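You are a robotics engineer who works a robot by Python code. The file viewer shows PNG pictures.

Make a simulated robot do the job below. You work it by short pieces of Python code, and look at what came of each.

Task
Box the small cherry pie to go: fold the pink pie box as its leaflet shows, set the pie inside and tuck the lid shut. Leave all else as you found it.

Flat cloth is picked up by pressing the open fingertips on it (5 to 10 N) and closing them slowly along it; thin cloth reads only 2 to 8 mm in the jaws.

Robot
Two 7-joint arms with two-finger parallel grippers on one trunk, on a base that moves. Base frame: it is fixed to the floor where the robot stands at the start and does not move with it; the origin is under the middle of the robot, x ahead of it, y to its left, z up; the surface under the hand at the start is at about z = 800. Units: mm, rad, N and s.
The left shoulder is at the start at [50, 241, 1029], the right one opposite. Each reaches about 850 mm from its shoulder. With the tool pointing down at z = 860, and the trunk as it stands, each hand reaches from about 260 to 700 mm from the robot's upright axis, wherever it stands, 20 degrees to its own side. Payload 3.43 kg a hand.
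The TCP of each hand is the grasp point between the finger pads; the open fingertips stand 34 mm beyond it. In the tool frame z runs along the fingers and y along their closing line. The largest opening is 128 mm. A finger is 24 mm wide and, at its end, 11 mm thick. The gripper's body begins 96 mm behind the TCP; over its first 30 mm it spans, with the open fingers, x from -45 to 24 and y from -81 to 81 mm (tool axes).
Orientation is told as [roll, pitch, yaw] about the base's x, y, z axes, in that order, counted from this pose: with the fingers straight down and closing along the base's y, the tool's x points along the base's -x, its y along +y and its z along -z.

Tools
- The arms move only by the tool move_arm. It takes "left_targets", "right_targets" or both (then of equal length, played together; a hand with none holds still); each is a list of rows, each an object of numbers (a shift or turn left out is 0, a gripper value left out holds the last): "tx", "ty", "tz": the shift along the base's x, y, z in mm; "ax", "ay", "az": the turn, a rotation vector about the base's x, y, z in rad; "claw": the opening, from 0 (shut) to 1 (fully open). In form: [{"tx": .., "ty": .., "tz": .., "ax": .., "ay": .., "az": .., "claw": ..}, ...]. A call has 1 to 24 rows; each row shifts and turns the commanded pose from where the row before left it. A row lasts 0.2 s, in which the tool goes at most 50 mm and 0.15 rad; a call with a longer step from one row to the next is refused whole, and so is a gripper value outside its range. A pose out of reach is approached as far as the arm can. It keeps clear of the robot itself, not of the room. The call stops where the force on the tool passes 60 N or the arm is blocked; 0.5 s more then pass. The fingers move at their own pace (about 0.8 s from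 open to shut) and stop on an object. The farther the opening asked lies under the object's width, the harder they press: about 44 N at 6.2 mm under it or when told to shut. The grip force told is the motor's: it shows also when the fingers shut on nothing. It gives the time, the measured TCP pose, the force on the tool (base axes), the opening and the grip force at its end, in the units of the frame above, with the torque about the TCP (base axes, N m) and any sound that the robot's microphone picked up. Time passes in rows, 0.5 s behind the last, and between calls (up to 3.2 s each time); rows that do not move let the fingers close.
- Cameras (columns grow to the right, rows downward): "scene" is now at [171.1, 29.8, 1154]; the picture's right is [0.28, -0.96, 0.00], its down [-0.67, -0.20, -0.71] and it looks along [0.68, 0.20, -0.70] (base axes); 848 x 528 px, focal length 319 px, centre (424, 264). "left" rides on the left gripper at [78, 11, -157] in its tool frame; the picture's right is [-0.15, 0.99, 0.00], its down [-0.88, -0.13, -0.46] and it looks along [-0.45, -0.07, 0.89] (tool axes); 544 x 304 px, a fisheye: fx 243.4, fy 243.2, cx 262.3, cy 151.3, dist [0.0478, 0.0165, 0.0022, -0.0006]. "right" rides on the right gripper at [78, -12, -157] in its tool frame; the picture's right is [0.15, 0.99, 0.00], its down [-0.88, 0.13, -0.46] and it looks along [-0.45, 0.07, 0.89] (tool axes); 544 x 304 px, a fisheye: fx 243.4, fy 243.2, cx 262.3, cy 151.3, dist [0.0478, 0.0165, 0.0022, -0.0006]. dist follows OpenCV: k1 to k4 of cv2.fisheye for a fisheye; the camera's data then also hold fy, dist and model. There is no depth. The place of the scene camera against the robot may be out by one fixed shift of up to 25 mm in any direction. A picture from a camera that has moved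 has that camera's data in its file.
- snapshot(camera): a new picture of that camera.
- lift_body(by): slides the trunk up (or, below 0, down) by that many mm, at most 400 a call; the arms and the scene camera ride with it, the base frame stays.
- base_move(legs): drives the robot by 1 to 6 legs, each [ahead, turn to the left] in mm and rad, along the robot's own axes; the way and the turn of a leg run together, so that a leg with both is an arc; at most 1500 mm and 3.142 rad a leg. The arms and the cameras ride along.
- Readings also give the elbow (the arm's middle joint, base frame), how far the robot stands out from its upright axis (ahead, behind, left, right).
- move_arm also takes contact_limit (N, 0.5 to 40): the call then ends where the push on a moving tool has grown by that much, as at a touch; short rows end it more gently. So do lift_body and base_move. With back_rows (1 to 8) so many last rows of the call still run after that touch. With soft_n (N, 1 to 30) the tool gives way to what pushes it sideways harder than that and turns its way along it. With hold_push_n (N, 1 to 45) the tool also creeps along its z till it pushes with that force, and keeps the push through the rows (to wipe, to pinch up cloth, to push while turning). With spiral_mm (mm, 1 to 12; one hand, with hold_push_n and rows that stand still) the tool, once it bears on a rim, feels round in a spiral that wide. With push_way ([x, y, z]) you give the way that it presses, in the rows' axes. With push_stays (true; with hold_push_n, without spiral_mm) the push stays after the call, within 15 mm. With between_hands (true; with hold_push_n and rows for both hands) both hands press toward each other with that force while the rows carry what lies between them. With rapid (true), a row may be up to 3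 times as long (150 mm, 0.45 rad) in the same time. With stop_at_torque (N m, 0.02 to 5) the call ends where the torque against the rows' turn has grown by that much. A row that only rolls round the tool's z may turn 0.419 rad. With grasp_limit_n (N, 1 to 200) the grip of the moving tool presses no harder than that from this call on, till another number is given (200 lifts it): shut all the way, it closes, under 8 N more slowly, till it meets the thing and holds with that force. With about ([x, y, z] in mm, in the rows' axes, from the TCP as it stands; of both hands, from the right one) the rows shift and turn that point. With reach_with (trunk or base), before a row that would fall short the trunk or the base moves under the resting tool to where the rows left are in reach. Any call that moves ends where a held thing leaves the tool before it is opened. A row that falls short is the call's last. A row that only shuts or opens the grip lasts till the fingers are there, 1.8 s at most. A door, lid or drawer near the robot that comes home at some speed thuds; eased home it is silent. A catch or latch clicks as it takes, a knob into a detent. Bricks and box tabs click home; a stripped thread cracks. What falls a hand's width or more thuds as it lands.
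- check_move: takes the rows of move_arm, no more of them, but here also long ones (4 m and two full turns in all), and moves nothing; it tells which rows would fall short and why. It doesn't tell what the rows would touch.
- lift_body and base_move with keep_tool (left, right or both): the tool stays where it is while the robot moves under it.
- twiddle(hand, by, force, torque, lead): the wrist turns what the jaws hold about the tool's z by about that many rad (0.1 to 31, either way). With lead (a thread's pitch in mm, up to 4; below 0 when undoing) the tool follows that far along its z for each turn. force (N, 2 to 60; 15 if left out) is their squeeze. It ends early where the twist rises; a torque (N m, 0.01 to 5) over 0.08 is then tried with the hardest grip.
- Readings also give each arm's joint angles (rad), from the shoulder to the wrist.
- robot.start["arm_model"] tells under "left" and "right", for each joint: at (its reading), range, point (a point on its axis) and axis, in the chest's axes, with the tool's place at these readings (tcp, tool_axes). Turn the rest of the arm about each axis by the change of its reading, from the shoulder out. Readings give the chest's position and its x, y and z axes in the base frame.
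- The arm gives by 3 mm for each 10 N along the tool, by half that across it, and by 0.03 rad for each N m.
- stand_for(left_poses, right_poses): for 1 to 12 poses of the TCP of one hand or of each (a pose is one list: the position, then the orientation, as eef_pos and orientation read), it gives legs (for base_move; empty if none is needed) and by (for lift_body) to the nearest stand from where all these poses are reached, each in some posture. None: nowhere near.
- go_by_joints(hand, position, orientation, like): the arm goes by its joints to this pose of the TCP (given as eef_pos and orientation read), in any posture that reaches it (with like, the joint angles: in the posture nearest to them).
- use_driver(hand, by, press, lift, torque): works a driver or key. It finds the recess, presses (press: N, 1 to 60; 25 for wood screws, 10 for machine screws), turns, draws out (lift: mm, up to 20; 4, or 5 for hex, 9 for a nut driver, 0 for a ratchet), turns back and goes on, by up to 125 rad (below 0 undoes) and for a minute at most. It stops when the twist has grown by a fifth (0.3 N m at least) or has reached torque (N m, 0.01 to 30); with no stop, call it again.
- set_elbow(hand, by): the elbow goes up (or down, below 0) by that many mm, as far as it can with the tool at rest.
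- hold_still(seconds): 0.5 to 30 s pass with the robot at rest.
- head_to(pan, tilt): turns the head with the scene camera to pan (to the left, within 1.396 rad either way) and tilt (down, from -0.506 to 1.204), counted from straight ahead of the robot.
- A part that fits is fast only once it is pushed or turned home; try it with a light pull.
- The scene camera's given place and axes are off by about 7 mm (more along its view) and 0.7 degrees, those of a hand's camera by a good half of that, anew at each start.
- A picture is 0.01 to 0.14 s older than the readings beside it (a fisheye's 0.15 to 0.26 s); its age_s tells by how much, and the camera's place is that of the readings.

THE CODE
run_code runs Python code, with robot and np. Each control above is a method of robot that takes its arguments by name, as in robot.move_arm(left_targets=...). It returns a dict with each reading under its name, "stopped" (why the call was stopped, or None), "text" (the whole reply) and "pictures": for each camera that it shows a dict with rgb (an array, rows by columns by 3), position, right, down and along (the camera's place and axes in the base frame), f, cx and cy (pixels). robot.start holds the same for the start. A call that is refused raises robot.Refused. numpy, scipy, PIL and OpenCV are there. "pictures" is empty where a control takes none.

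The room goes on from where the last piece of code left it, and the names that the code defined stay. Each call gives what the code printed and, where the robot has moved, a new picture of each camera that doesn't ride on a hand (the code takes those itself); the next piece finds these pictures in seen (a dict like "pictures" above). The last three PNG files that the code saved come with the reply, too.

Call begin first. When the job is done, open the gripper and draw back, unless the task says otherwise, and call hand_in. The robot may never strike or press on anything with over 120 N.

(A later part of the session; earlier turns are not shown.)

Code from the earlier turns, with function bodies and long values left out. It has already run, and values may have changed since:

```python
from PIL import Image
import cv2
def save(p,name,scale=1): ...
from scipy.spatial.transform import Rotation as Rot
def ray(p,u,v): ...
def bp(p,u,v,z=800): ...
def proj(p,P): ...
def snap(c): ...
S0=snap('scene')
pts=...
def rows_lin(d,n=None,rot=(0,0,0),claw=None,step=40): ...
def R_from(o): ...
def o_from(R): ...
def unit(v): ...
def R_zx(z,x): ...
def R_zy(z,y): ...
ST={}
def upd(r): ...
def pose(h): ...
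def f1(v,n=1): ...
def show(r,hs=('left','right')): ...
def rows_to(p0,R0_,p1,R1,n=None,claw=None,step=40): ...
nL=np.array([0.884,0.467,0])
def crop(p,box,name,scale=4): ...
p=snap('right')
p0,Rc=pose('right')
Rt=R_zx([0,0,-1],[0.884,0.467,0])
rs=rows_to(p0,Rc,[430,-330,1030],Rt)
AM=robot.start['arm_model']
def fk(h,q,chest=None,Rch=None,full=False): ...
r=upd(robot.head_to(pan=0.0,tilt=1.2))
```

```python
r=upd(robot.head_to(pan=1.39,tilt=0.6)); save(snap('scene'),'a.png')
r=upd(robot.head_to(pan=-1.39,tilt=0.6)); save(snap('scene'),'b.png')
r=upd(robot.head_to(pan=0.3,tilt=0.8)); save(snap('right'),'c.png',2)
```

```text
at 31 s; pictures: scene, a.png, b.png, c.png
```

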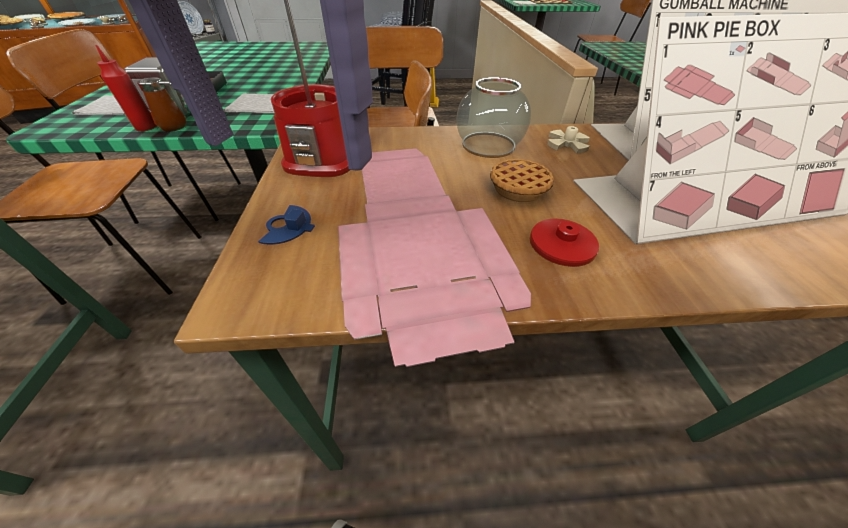

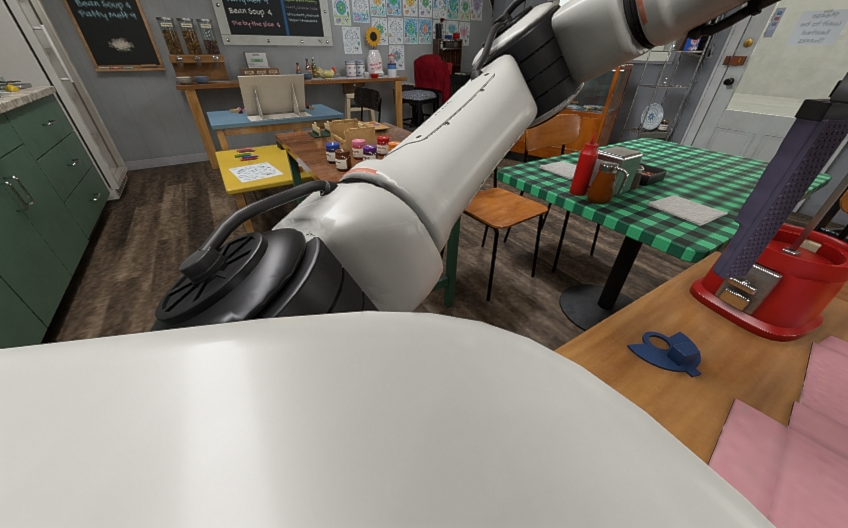

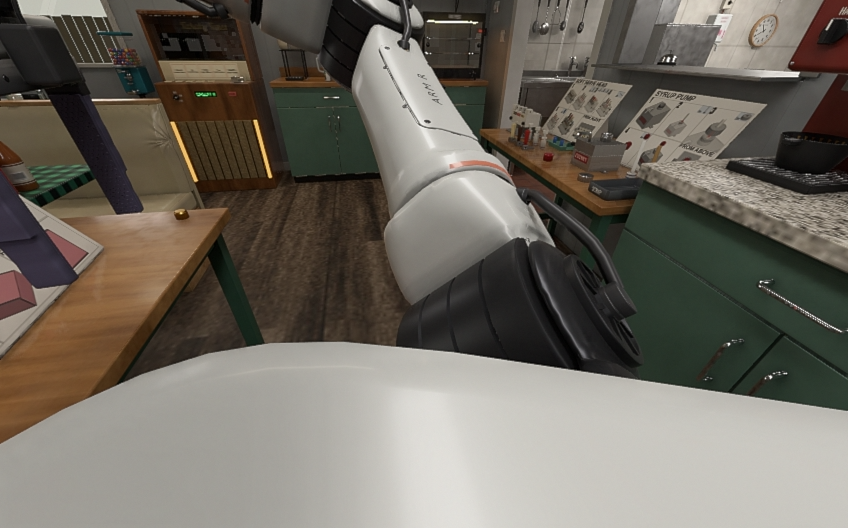

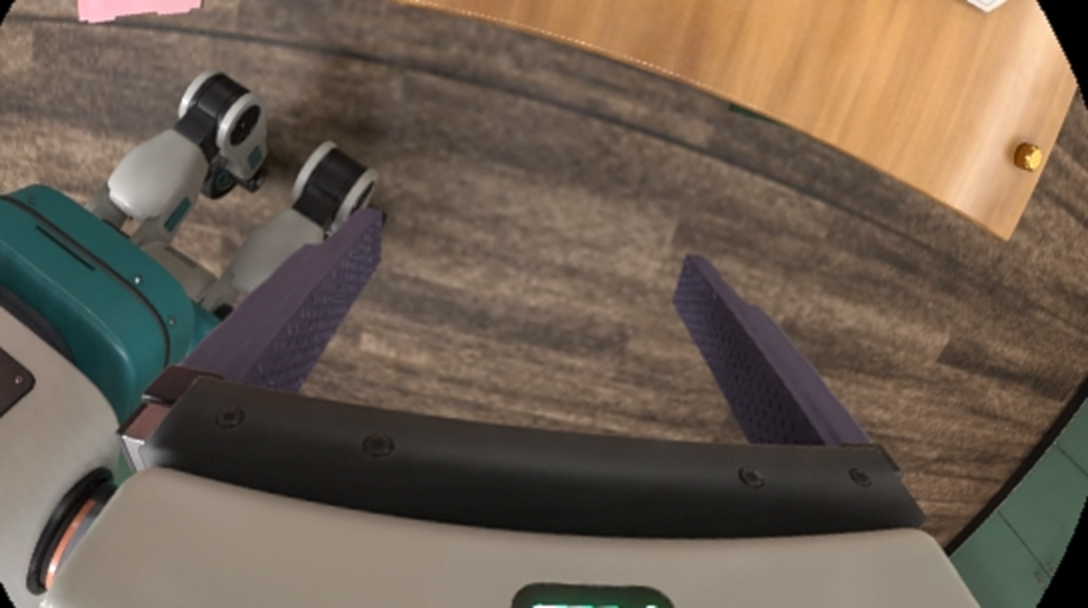

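```python
r=upd(robot.head_to(pan=1.39,tilt=0.6)); pa=snap('scene')
r=upd(robot.head_to(pan=-1.39,tilt=0.6)); pb=snap('scene')
r=upd(robot.head_to(pan=0.3,tilt=0.8))
n=np.array([0.934,0.356,0])
for P in [bp(pa,45,340,0),bp(pa,108,200,0),bp(pa,55,90,900),bp(pb,640,165,900),bp(pb,848,250,900),bp(pa,445,305,0),bp(pa,490,300,0)]:
    print(P,P@n)
```

```text
[-1522.9  1490.3     0. ] -891.8358315885572
[-2286.1  3356.      0. ] -940.5288662808115
[-2162.3  3298.    900. ] -845.4635369454404
[ -339.3 -1098.6   900. ] -708.0190887597913
[-507.4 -673.4  900. ] -713.6305288556274
[ 440.4 1389.2    0. ] 905.900142542659
[ 698.2 1384.6    0. ] 1145.001313953111
at 38 s; pictures: scene
```

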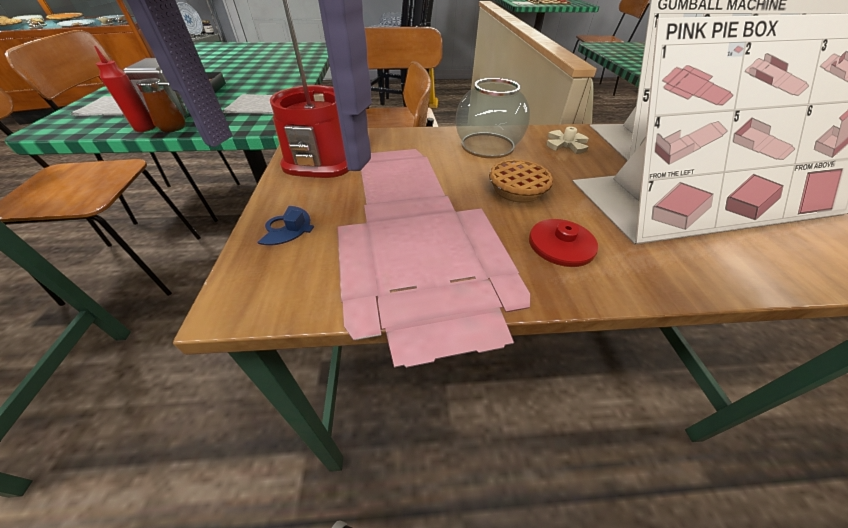

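```python
r=upd(robot.base_move(legs=[[0,0.70],[-200,0],[0,-0.335],[138,0]])); show(r); print(r['robot x, y, heading'],r['chest position'],r['chest axes'])
r=upd(robot.head_to(pan=0.0,tilt=0.8))
```

```text
t=43.7 stopped=None
 left pos [252.1, 261.7, 1036.8] ori [0.0, 0.0, 0.395] F [-0.5, 0.0, -0.2] T [-0.01, 0.01, -0.02] w 127.8 g 0.0
    q [2.025, 0.77, -1.347, 1.766, -1.107, 2.009, -2.002] elbow [42.4, 429.9, 1137.0]
 right pos [497.9, -222.6, 1028.4] ori [-0.003, 0.0, -2.261] F [0.8, 0.0, 0.1] T [0.0, -0.01, 0.0] w 128.0 g 0.2
    q [2.347, 0.962, -1.881, 1.585, -1.126, 1.899, 0.141] elbow [339.0, -453.8, 1160.1]
[-26.5, -80.0, 0.395] [-26.9, -78.9, 1029.6] [[0.9237, 0.3832, -0.0002], [-0.3832, 0.9237, 0.0], [0.0002, 0.0, 1.0]]
at 45 s; pictures: scene
```

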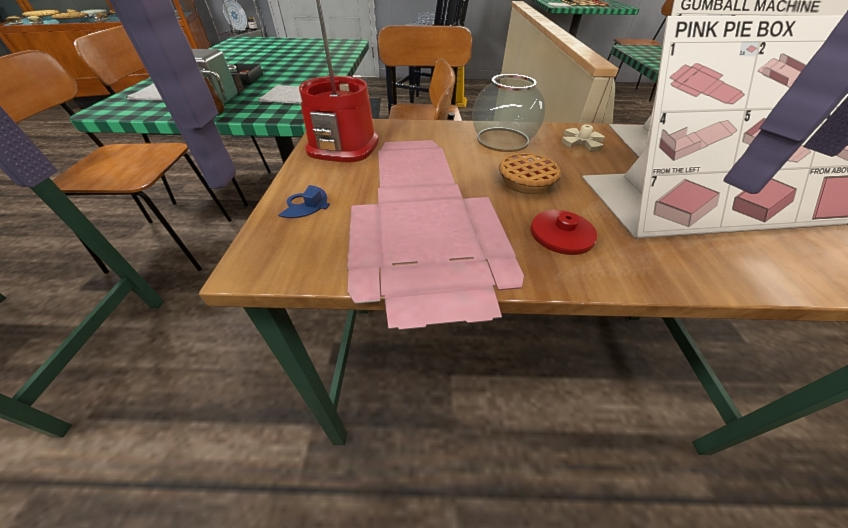

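```python
TH=0.365
RT=Rot.from_euler('z',TH).as_matrix()   # table frame -> base frame
def B(v): return RT@np.array(v,float)
def T(v): return RT.T@np.array(v,float)
def poseT(h):
    p,R=pose(h); return T(p),RT.T@R
def show(r,hs=('left','right')):
    s='t=%s stopped=%s chest z %s'%(r.get('t'),r.get('stopped'),r['chest position'][2])
    for h in hs:
        R=RT.T@R_from(r[h+'_orientation'])
        s+='\n %s T-pos %s z%s y%s F %s Tq %s w %s g %s\n    q %s elbow %s'%(h,f1(T(r[h+'_eef_pos'])),f1(R[:,2],2),f1(R[:,1],2),f1(T(r[h+'_ft_force'])),f1(T(r[h+'_ft_torque']),2),r[h+'_gripper_width'],r[h+'_grasp_force'],r[h+'_joint angles'],f1(T(r[h+'_elbow']),0))
    known=('t:','left_','right_','trunk travel','robot x','stands out','chest ','head pan','left joints','right joints')
    for l in r['text'].split('\n'):
        if not l.startswith(known): s+='\n  >> '+l
    print(s)
def rowsT(h,p,R=None,n=None,claw=None,step=40):
    p0,Rc=pose(h)
    return rows_to(p0,Rc,B(p),Rc if R is None else RT@R,n,claw,step)
def go(h,p,R=None,n=None,claw=None,step=40,check=True,quiet=False,**kw):
    rs=rowsT(h,p,R,n,claw,step)
    if check:
        c=robot.check_move(**{h+'_targets':rs[:24]})['text']
        if 'every row is in reach' not in c: print('CHECK',c); raise RuntimeError('unreachable')
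    while rs:
        r=upd(robot.move_arm(**{h+'_targets':rs[:24]},**kw)); rs=rs[24:]
        if r['stopped']: break
    if not quiet: show(r,[h])
    return r
for k,(u,v) in pts.items(): print(k,T(bp(S0,u/2,v/2)))
print(T([-26.5,-80,0]))
Rdown_f=R_zx([0,0,-1],[1,0,0])
PIC={}
go('right',[480,-65,920],Rdown_f); PIC['r1']=snap('right'); save(PIC['r1'],'a.png',3)
go('right',[680,-65,920],Rdown_f); PIC['r2']=snap('right'); save(PIC['r2'],'b.png',3)
```

```text
tableNL [395.  263.7 800. ]
tableNR [ 394. -635.  800.]
tableFL [1026.2   57.6  800. ]
baseNL [454.9  16.2 800. ]
baseNR [ 476.8 -148.1  800. ]
baseFL [622.1  38.9 800. ]
baseFR [ 643.6 -121.5  800. ]
sideL_far [613.5  89.5 800. ]
sideR_far [ 647.4 -172.   800. ]
innerNL [346.4  -8.5 800. ]
innerNR [ 368.1 -156.5  800. ]
lidFR [858.5 -78.1 800. ]
tuckFR [894.9 -63.8 800. ]
lidNL [675.8  46.6 800. ]
lidNR [ 695. -114.  800.]
pie [ 706.7 -261.5  800. ]
redlid [ 539.9 -285.4  800. ]
leafL [ 537.7 -407.7  800. ]
leafR [ 590.2 -839.5  800. ]
leafback [ 735.6 -380.2  800. ]
blue [615.  177.9 800. ]
gum [831.3 168.5 800. ]
globe [ 907.9 -237.   800. ]
wheel [ 895.3 -431.9  800. ]
[-53.3 -65.3   0. ]
t=47.2 stopped=None chest z 1030.0
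 right T-pos [475.6, -63.2, 920.7] z[-0.0, -0.0, -1.0] y[0.0, -1.0, 0.0] F [0.6, -0.1, 0.8] Tq [0.04, 0.01, 0.01] w 128.0 g 0.1
    q [2.009, 0.065, -1.901, 1.068, -1.047, 1.543, 0.948] elbow [288.0, -296.0, 1157.0]
CHECK right hand would fall short: row 3, 4, 5, 6 (row 3: the arm is stretched; short by 31.0 mm and 0.0 rad; no clear posture reaches the last pose from here; it does with the base 200.0 mm ahead and 0.0 to the left; with reach_with the robot looks for a place from which the rows are in reach)
Traceback (most recent call last):
  File "code12", line 35, in <module>
    go('right',[680,-65,920],Rdown_f); PIC['r2']=snap('right'); save(PIC['r2'],'b.png',3)
    ~~^^^^^^^^^^^^^^^^^^^^^^^^^^^^^^^
  File "code12", line 24, in go
    if 'every row is in reach' not in c: print('CHECK',c); raise RuntimeError('unreachable')
                                                           ^^^^^^^^^^^^^^^^^^^^^^^^^^^^^^^^^
RuntimeError: unreachable
at 47 s; pictures: scene, a.png
```

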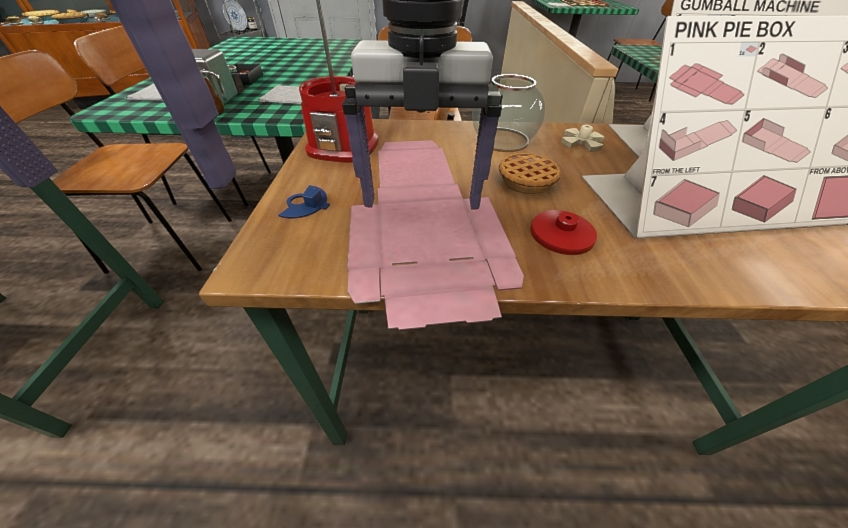

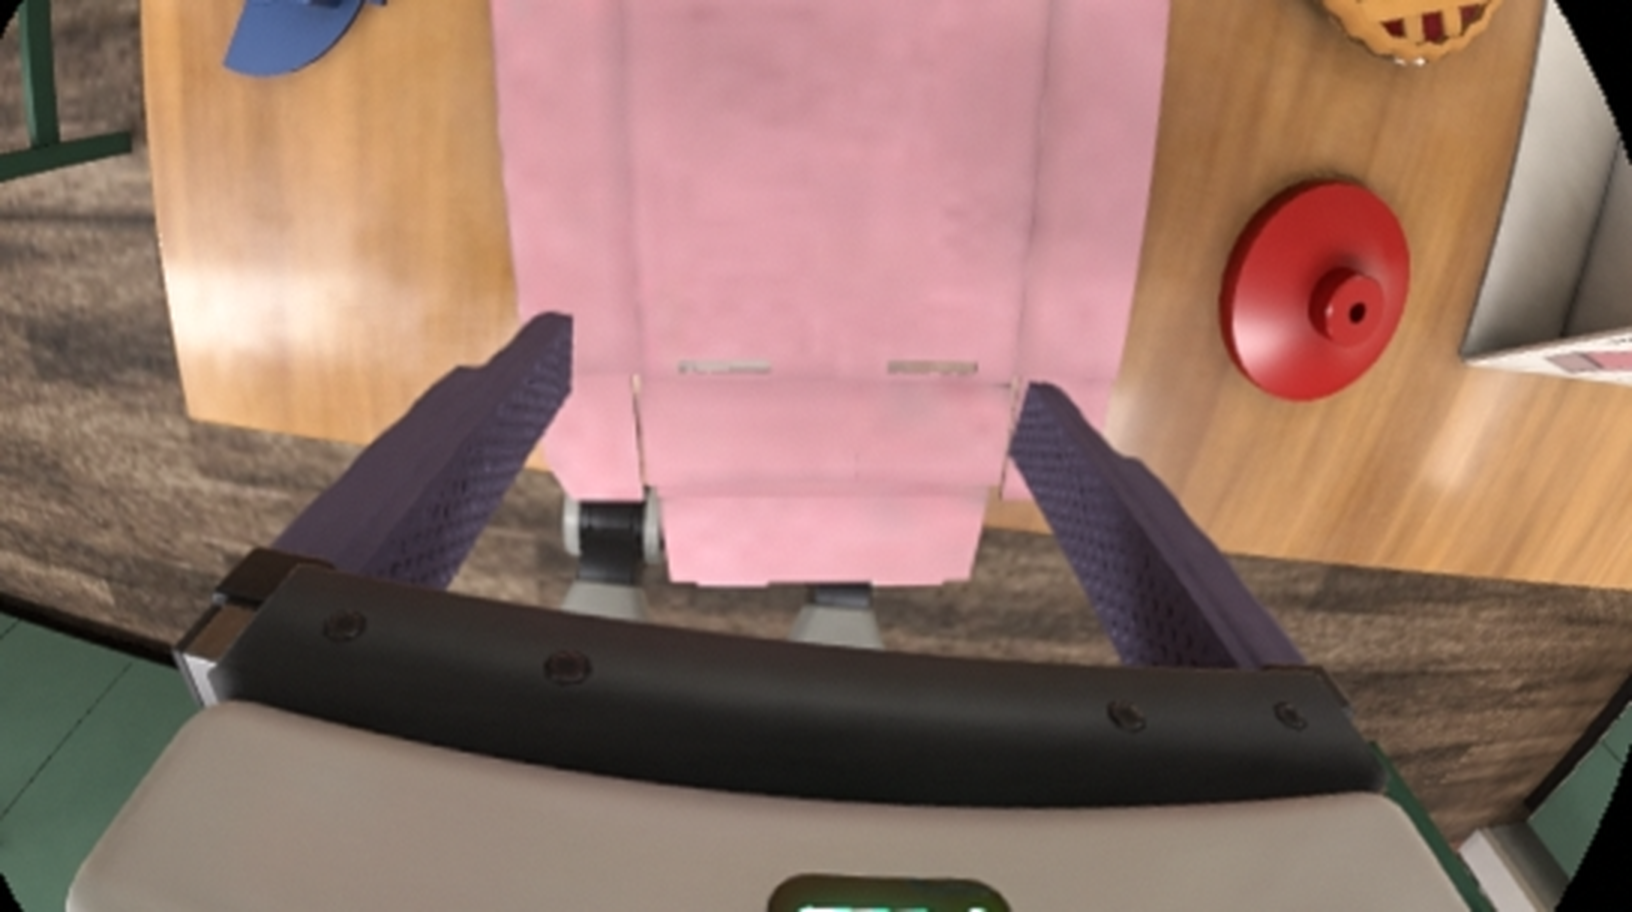

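```python
def projN(p,P):
    q=np.array(P,float)-np.array(p['position'])
    x,y,z=q@np.array(p['right']),q@np.array(p['down']),q@np.array(p['along'])
    if p.get('model')=='fisheye':
        r=np.hypot(x,y); th=np.arctan2(r,z); k=p['dist']
        rd=th*(1+k[0]*th**2+k[1]*th**4+k[2]*th**6+k[3]*th**8)
        return np.stack([p['cx']+p['f']*rd*x/np.maximum(r,1e-9),p['cy']+p['fy']*rd*y/np.maximum(r,1e-9)],-1)
    z=np.where(z>1,z,1e-3)
    return np.stack([p['cx']+p['f']*x/z,p['cy']+p['f']*y/z],-1)
def ortho(p,ar,br,z=801,s=3,name=None,grid=20):
    # image up = +a, image right = -b
    A=np.arange(ar[1],ar[0],-1/s); Bb=np.arange(br[1],br[0],-1/s)
    bb,aa=np.meshgrid(Bb,A)
    P=np.stack([aa,bb,np.full_like(aa,z)],-1)@RT.T
    uv=projN(p,P).astype(np.float32)
    im=cv2.remap(p['rgb'],uv[...,0]-0.5,uv[...,1]-0.5,cv2.INTER_CUBIC)
    im=np.ascontiguousarray(im)
    if grid:
        ov=im.copy()
        for a in range(int(np.ceil(ar[0]/grid))*grid,int(ar[1]),grid):
            y=int(round((ar[1]-a)*s)); cv2.line(ov,(0,y),(im.shape[1],y),(0,0,255),1); cv2.putText(im,str(a),(0,y-2),0,0.4,(255,255,255),1);cv2.putText(ov,str(a),(0,y-2),0,0.4,(255,255,255),1)
        for b in range(int(np.ceil(br[0]/grid))*grid,int(br[1]),grid):
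            x=int(round((br[1]-b)*s)); cv2.line(ov,(x,0),(x,im.shape[0]),(0,0,255),1); cv2.putText(im,str(b),(x+1,10),0,0.4,(255,255,255),1);cv2.putText(ov,str(b),(x+1,10),0,0.4,(255,255,255),1)
        im=cv2.addWeighted(im,0.75,ov,0.25,0)
    if name: Image.fromarray(im).save(name)
    return im
def Rtilt(az,tilt,xdir):
    # tool z leans by tilt from straight down toward azimuth az (table frame)
    z=[np.sin(tilt)*np.cos(az),np.sin(tilt)*np.sin(az),-np.cos(tilt)]
    return R_zx(z,xdir)
ortho(PIC['r1'],(330,660),(-220,120),name='a.png')
go('right',[560,-55,930],Rtilt(0,0.45,[1,0,0])); PIC['r2']=snap('right'); ortho(PIC['r2'],(400,730),(-220,120),name='b.png')
go('right',[700,-50,930],Rtilt(0,0.75,[1,0,0])); PIC['r3']=snap('right'); ortho(PIC['r3'],(600,930),(-340,100),name='c.png')
```

```text
t=48.5 stopped=None chest z 1028.1
 right T-pos [563.4, -56.7, 931.7] z[0.44, 0.01, -0.9] y[0.0, -1.0, -0.01] F [-0.1, -0.3, -0.4] Tq [0.0, -0.02, 0.02] w 128.0 g 0.1
    q [2.082, 0.058, -2.023, 1.169, -1.33, 1.192, 1.075] elbow [281.0, -295.0, 1171.0]
t=49.7 stopped=None chest z 1028.1
 right T-pos [702.2, -53.3, 930.6] z[0.68, -0.0, -0.74] y[-0.01, -1.0, -0.0] F [-0.7, 0.6, 0.2] Tq [-0.01, -0.04, 0.04] w 128.0 g 0.1
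    q [1.845, -0.18, -2.072, 0.531, -1.489, 0.984, 0.834] elbow [297.0, -223.0, 1098.0]
at 50 s; pictures: scene, a.png, b.png, c.png
```

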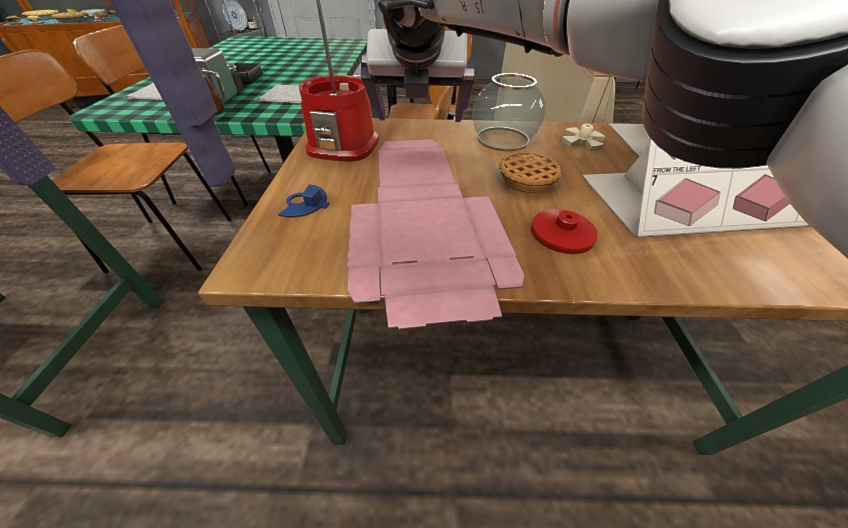

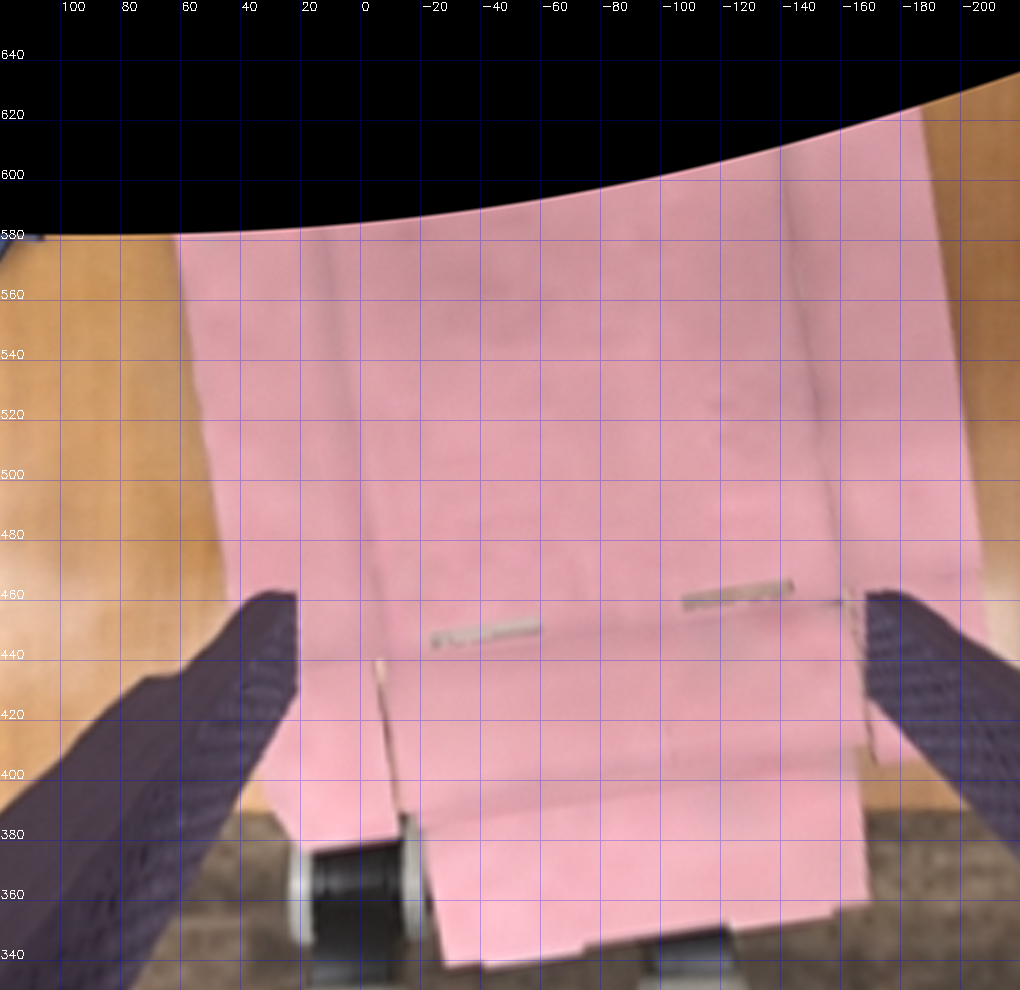

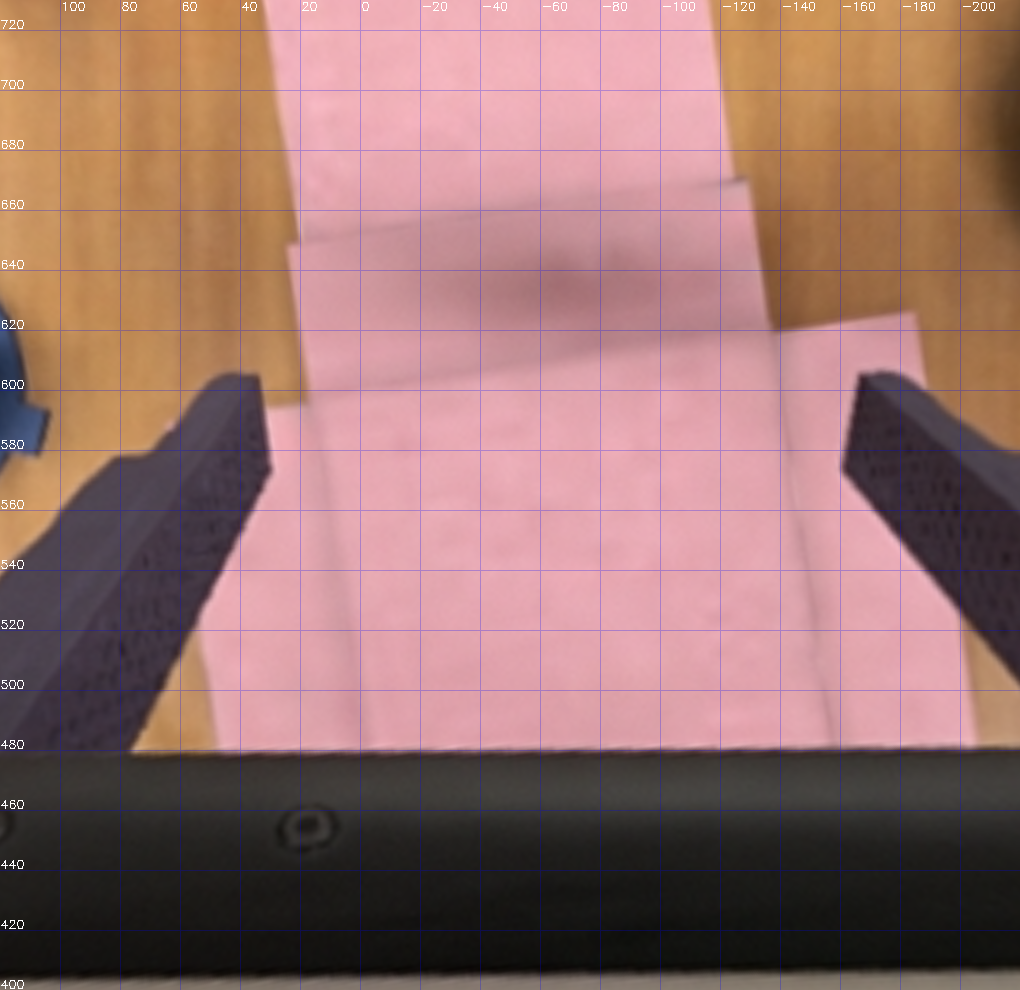

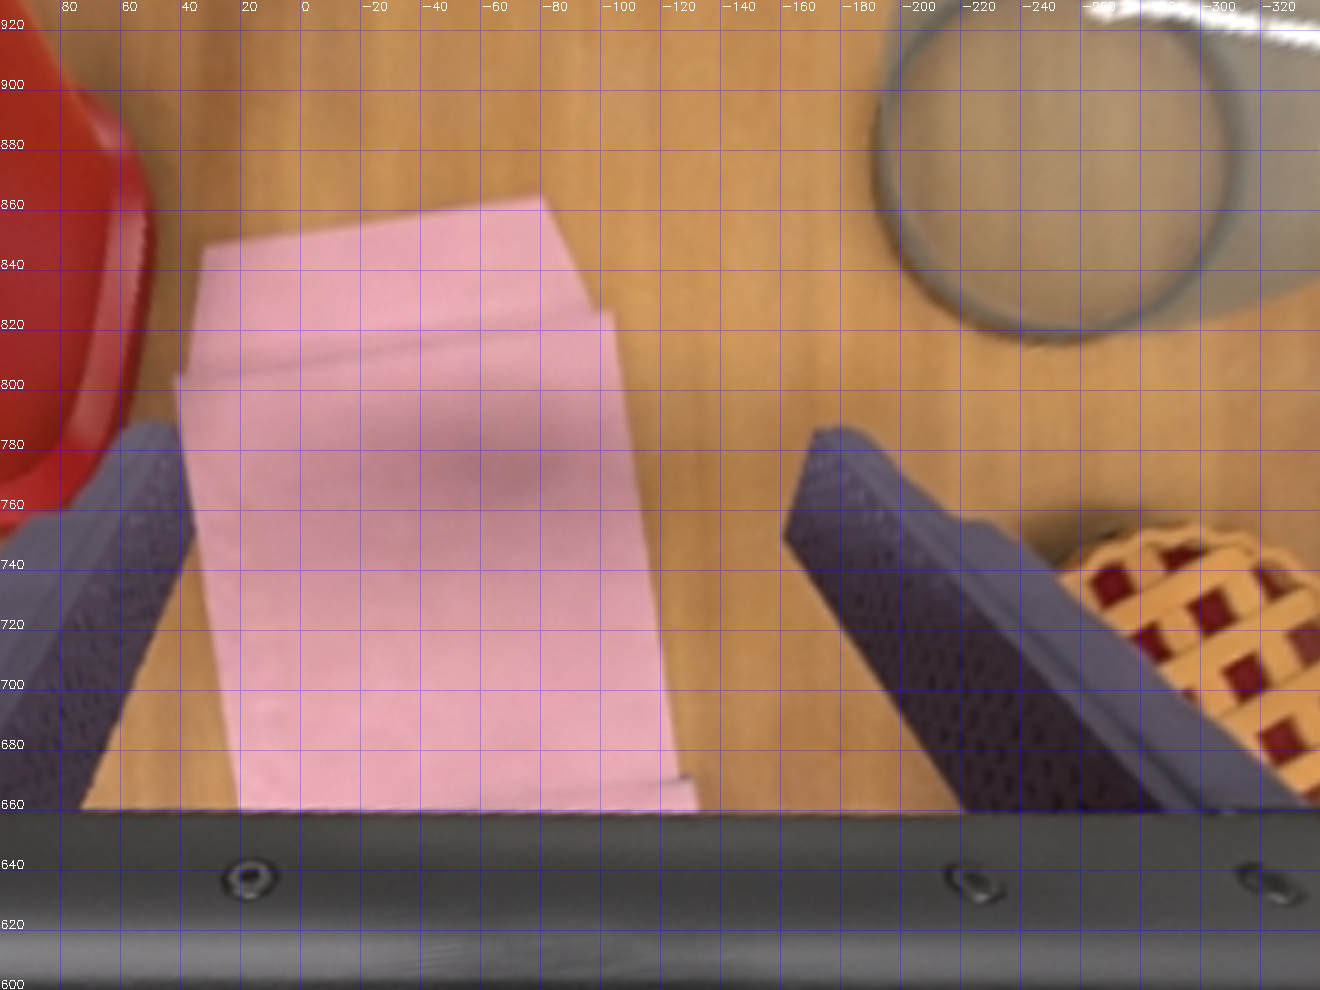

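```python
go('right',[500,-75,870],Rdown_f,claw=0)
r=upd(robot.hold_still(seconds=0.6)); show(r,['right'])
PIC['r4']=snap('right'); PIC['s4']=snap('scene')
r=upd(robot.move_arm(right_targets=rows_lin([0,0,-25],n=2)))
r=upd(robot.move_arm(right_targets=rows_lin([0,0,-20],n=14),contact_limit=3)); show(r,['right'])
r=upd(robot.hold_still(seconds=0.6)); show(r,['right'])
PIC['r5']=snap('right'); PIC['s5']=snap('scene')
crop(PIC['s5'],(320,130,560,340),'a.png',5); save(PIC['r5'],'b.png',3)
```

```text
t=51.4 stopped=None chest z 1028.5
 right T-pos [497.4, -72.1, 867.5] z[0.01, 0.0, -1.0] y[-0.0, -1.0, -0.0] F [-0.8, 0.8, -0.6] Tq [0.01, -0.0, -0.02] w 0.0 g 33.7
    q [1.909, 0.075, -1.929, 1.054, -1.119, 1.457, 0.923] elbow [300.0, -300.0, 1127.0]
t=52.0 stopped=None chest z 1028.5
 right T-pos [497.6, -72.5, 867.6] z[0.01, 0.0, -1.0] y[-0.0, -1.0, -0.0] F [0.3, 0.4, -0.3] Tq [0.01, 0.03, 0.02] w 0.0 g 34.0
    q [1.909, 0.073, -1.929, 1.049, -1.117, 1.461, 0.922] elbow [300.0, -300.0, 1127.0]
t=54.6 stopped=stopped in row 7 (right hand): the force on the tool changed by as much as was asked; the commanded pose now lies on the row's line, as far along as the tool got chest z 1028.5
 right T-pos [498.0, -72.1, 837.1] z[0.01, 0.0, -1.0] y[-0.0, -1.0, -0.0] F [-0.4, 0.1, 0.8] Tq [-0.01, 0.03, 0.03] w 0.0 g 34.2
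    q [1.861, 0.073, -1.95, 1.061, -1.145, 1.41, 0.929] elbow [306.0, -298.0, 1113.0]
  >> stopped in row 7 (right hand): the force on the tool changed by as much as was asked; the commanded pose now lies on the row's line, as far along as the tool got
t=55.2 stopped=None chest z 1028.5
 right T-pos [498.0, -72.1, 837.1] z[0.01, 0.0, -1.0] y[-0.0, -1.0, -0.0] F [0.5, -0.4, 0.2] Tq [0.04, -0.04, 0.01] w 0.0 g 34.2
    q [1.861, 0.073, -1.95, 1.061, -1.145, 1.41, 0.929] elbow [301.0, -302.0, 1110.0]
at 55 s; pictures: scene, a.png, b.png
```

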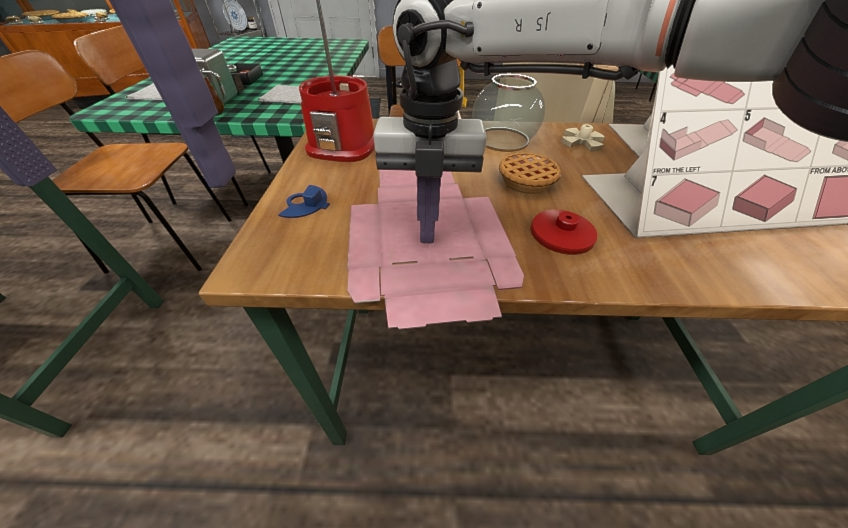

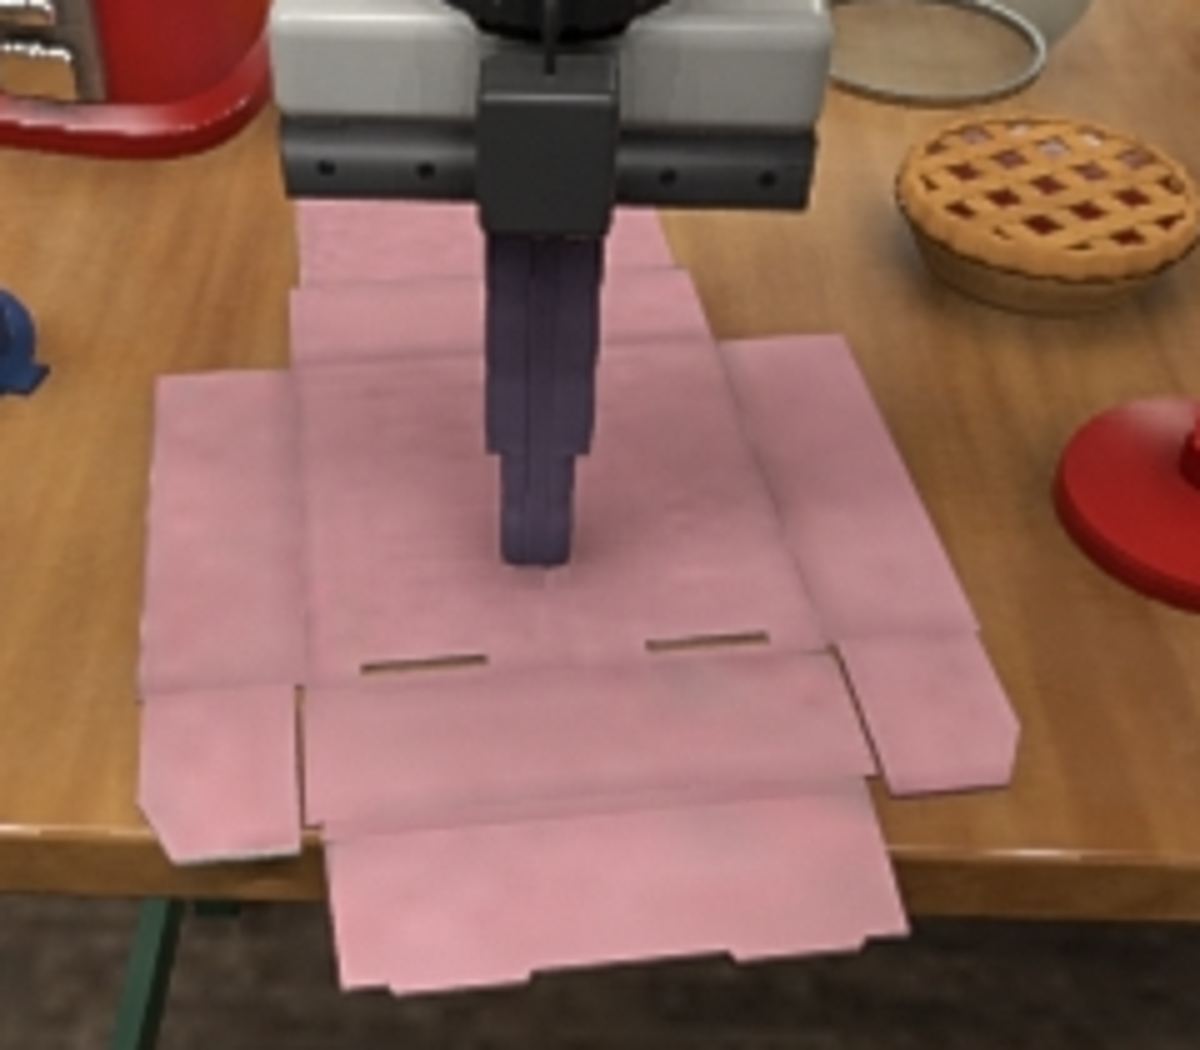

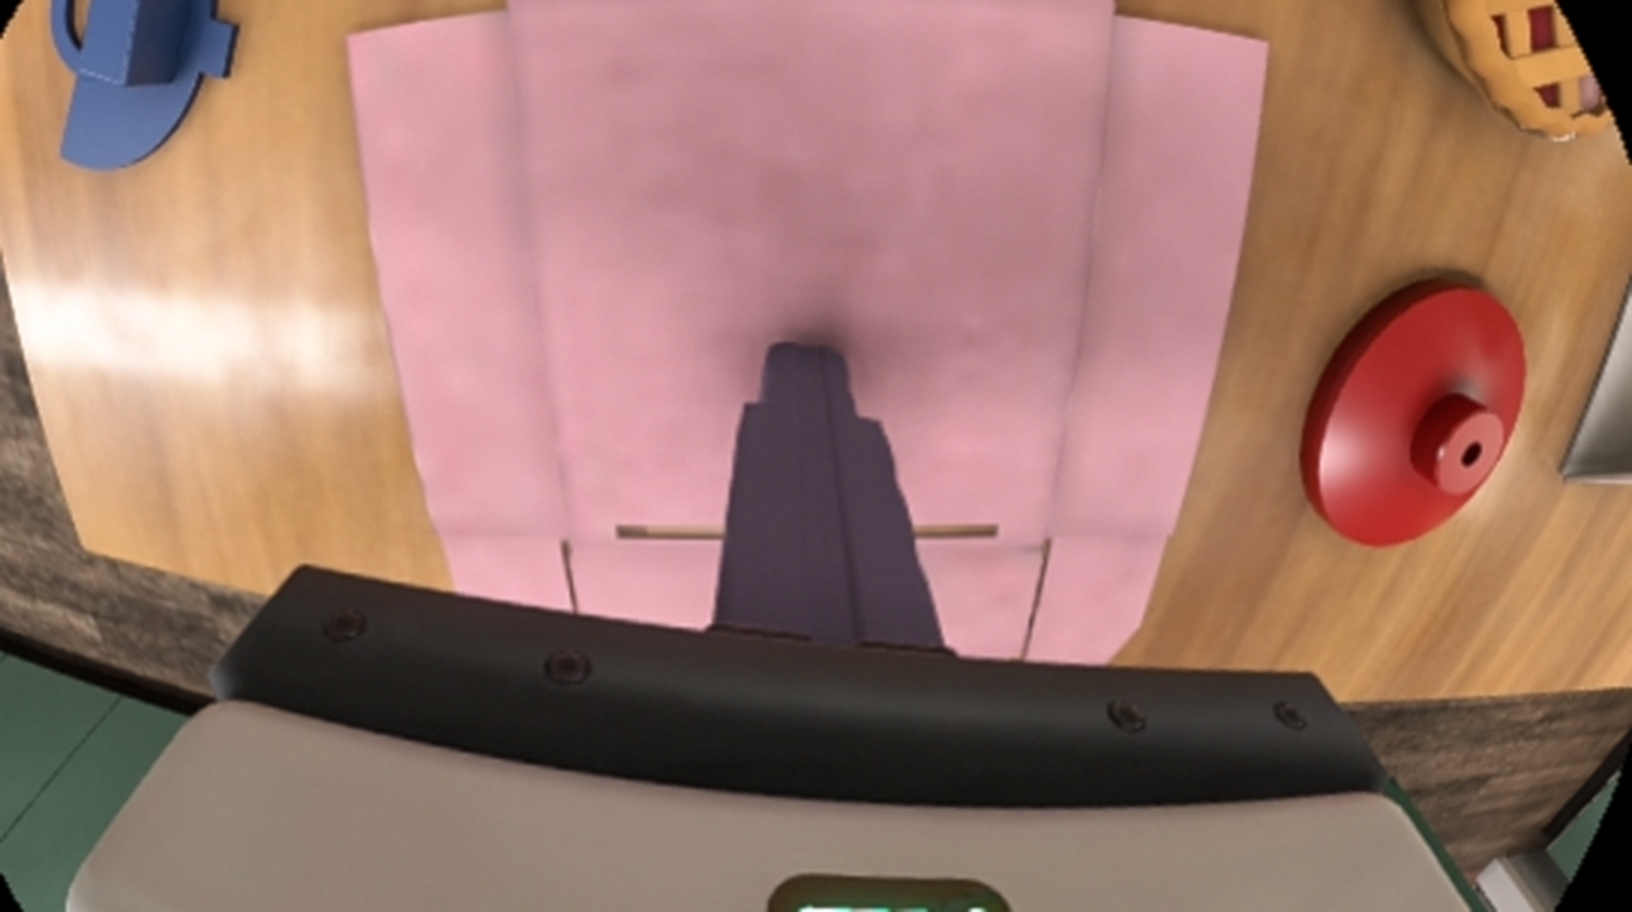

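```python
for i in range(3):
    r=upd(robot.move_arm(right_targets=[dict(tz=-1),{},{},{}])); print(f1(T(r['right_eef_pos'])),r['right_ft_force'])
go('right',[497,-72,860],quiet=True)
go('right',[480,-235+40,860],quiet=True) if False else None
def Ryaw(yaw,tilt=0,az=0): return Rtilt(az,tilt,[np.cos(yaw),np.sin(yaw),0])
go('right',[480,-100,900],Ryaw(1.2),quiet=True); PIC['r6']=snap('right')
go('right',[480,-80,900],Ryaw(-1.2),quiet=True); PIC['r7']=snap('right')
go('right',[440,-80,960],Ryaw(0,0.3),quiet=True); PIC['r8']=snap('right')
go('right',[430,-260,860],Ryaw(0),quiet=True)
r=upd(robot.move_arm(right_targets=rows_lin([0,0,-16],n=2)))
r=upd(robot.move_arm(right_targets=rows_lin([0,0,-14],n=14),contact_limit=3)); show(r,['right'])
for i in range(3):
    r=upd(robot.move_arm(right_targets=[dict(tz=-1),{},{},{}])); print(f1(T(r['right_eef_pos'])),r['right_ft_force'])
PIC['r9']=snap('right')
go('right',[400,-330,950],quiet=True)
PIC['s6']=snap('scene')
```

```text
[498.0, -72.1, 837.0] [0.4, 0.8, 2.4]
[497.9, -72.2, 837.0] [-0.2, 1.2, 3.9]
[497.9, -72.2, 837.0] [-0.2, 0.9, 5.2]
t=72.5 stopped=stopped in row 12 (right hand): the force on the tool changed by as much as was asked; the commanded pose now lies on the row's line, as far along as the tool got chest z 1028.4
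 right T-pos [428.9, -258.7, 834.5] z[0.0, 0.0, -1.0] y[0.0, -1.0, 0.0] F [-0.2, -0.2, 0.9] Tq [0.0, -0.02, 0.02] w 0.0 g 33.7
    q [2.023, 0.695, -2.059, 1.717, -1.251, 1.349, 0.923] elbow [236.0, -484.0, 1131.0]
  >> stopped in row 12 (right hand): the force on the tool changed by as much as was asked; the commanded pose now lies on the row's line, as far along as the tool got
[428.6, -258.7, 834.5] [2.9, 0.3, 3.7]
[428.5, -258.8, 834.5] [0.3, 0.9, 4.7]
[428.5, -258.8, 834.5] [0.3, 2.0, 6.2]
at 76 s; pictures: scene
```

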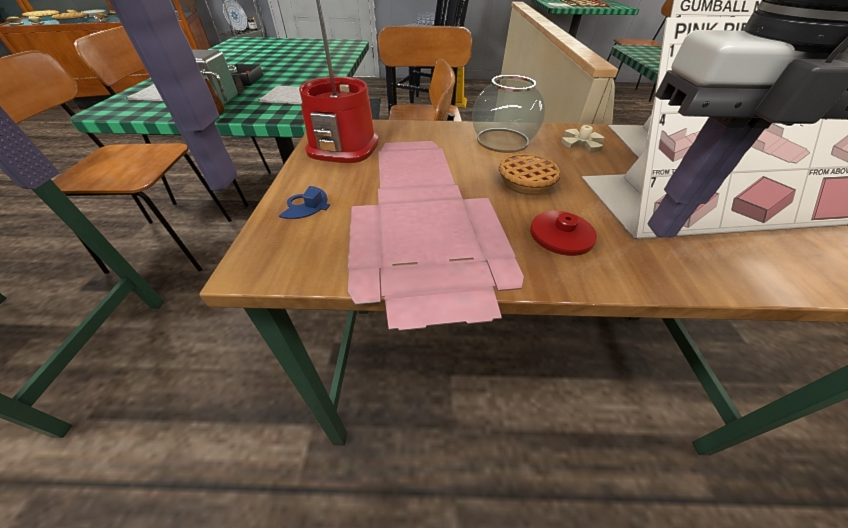

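```python
r=upd(robot.move_arm(left_targets=[dict(az=2.2/17,claw=0)]*17))
go('left',[470,-40,900],Ryaw(-0.4),quiet=True); PIC['l1']=snap('left')
go('left',[480,-60,900],Ryaw(-1.4),quiet=True); PIC['l2']=snap('left')
go('left',[480,-60,900],Ryaw(1.0),quiet=True); PIC['l3']=snap('left')
go('left',[440,-70,960],Ryaw(0,0.3),quiet=True); PIC['l4']=snap('left')
go('left',[640,-60,930],Ryaw(0,0.7),quiet=True); PIC['l5']=snap('left')
go('left',[498,-72,845],Ryaw(0)); PIC['l6']=snap('left'); PIC['s7']=snap('scene')
go('left',[450,100,950],Ryaw(0),quiet=True)
ims=[ortho(PIC[k],(320,700),(-230,90),z=802,s=1.6,grid=0) for k in ['r1','r5','r6','r7','r8','s6','l1','l2','l3','l4','l5','l6']]
Image.fromarray(np.vstack([np.hstack(ims[:3]),np.hstack(ims[3:6])])).save('a.png')
Image.fromarray(np.vstack([np.hstack(ims[6:9]),np.hstack(ims[9:12])])).save('b.png')
```

```text
t=93.8 stopped=None chest z 1031.8
 left T-pos [494.0, -73.9, 846.9] z[0.0, 0.01, -1.0] y[-0.0, -1.0, -0.01] F [0.7, -0.6, -0.3] Tq [0.02, -0.02, -0.02] w 0.1 g 33.9
    q [1.895, -0.094, -2.03, 0.915, -1.018, 1.412, 0.857] elbow [285.0, 138.0, 1121.0]
at 95 s; pictures: scene, a.png, b.png
```

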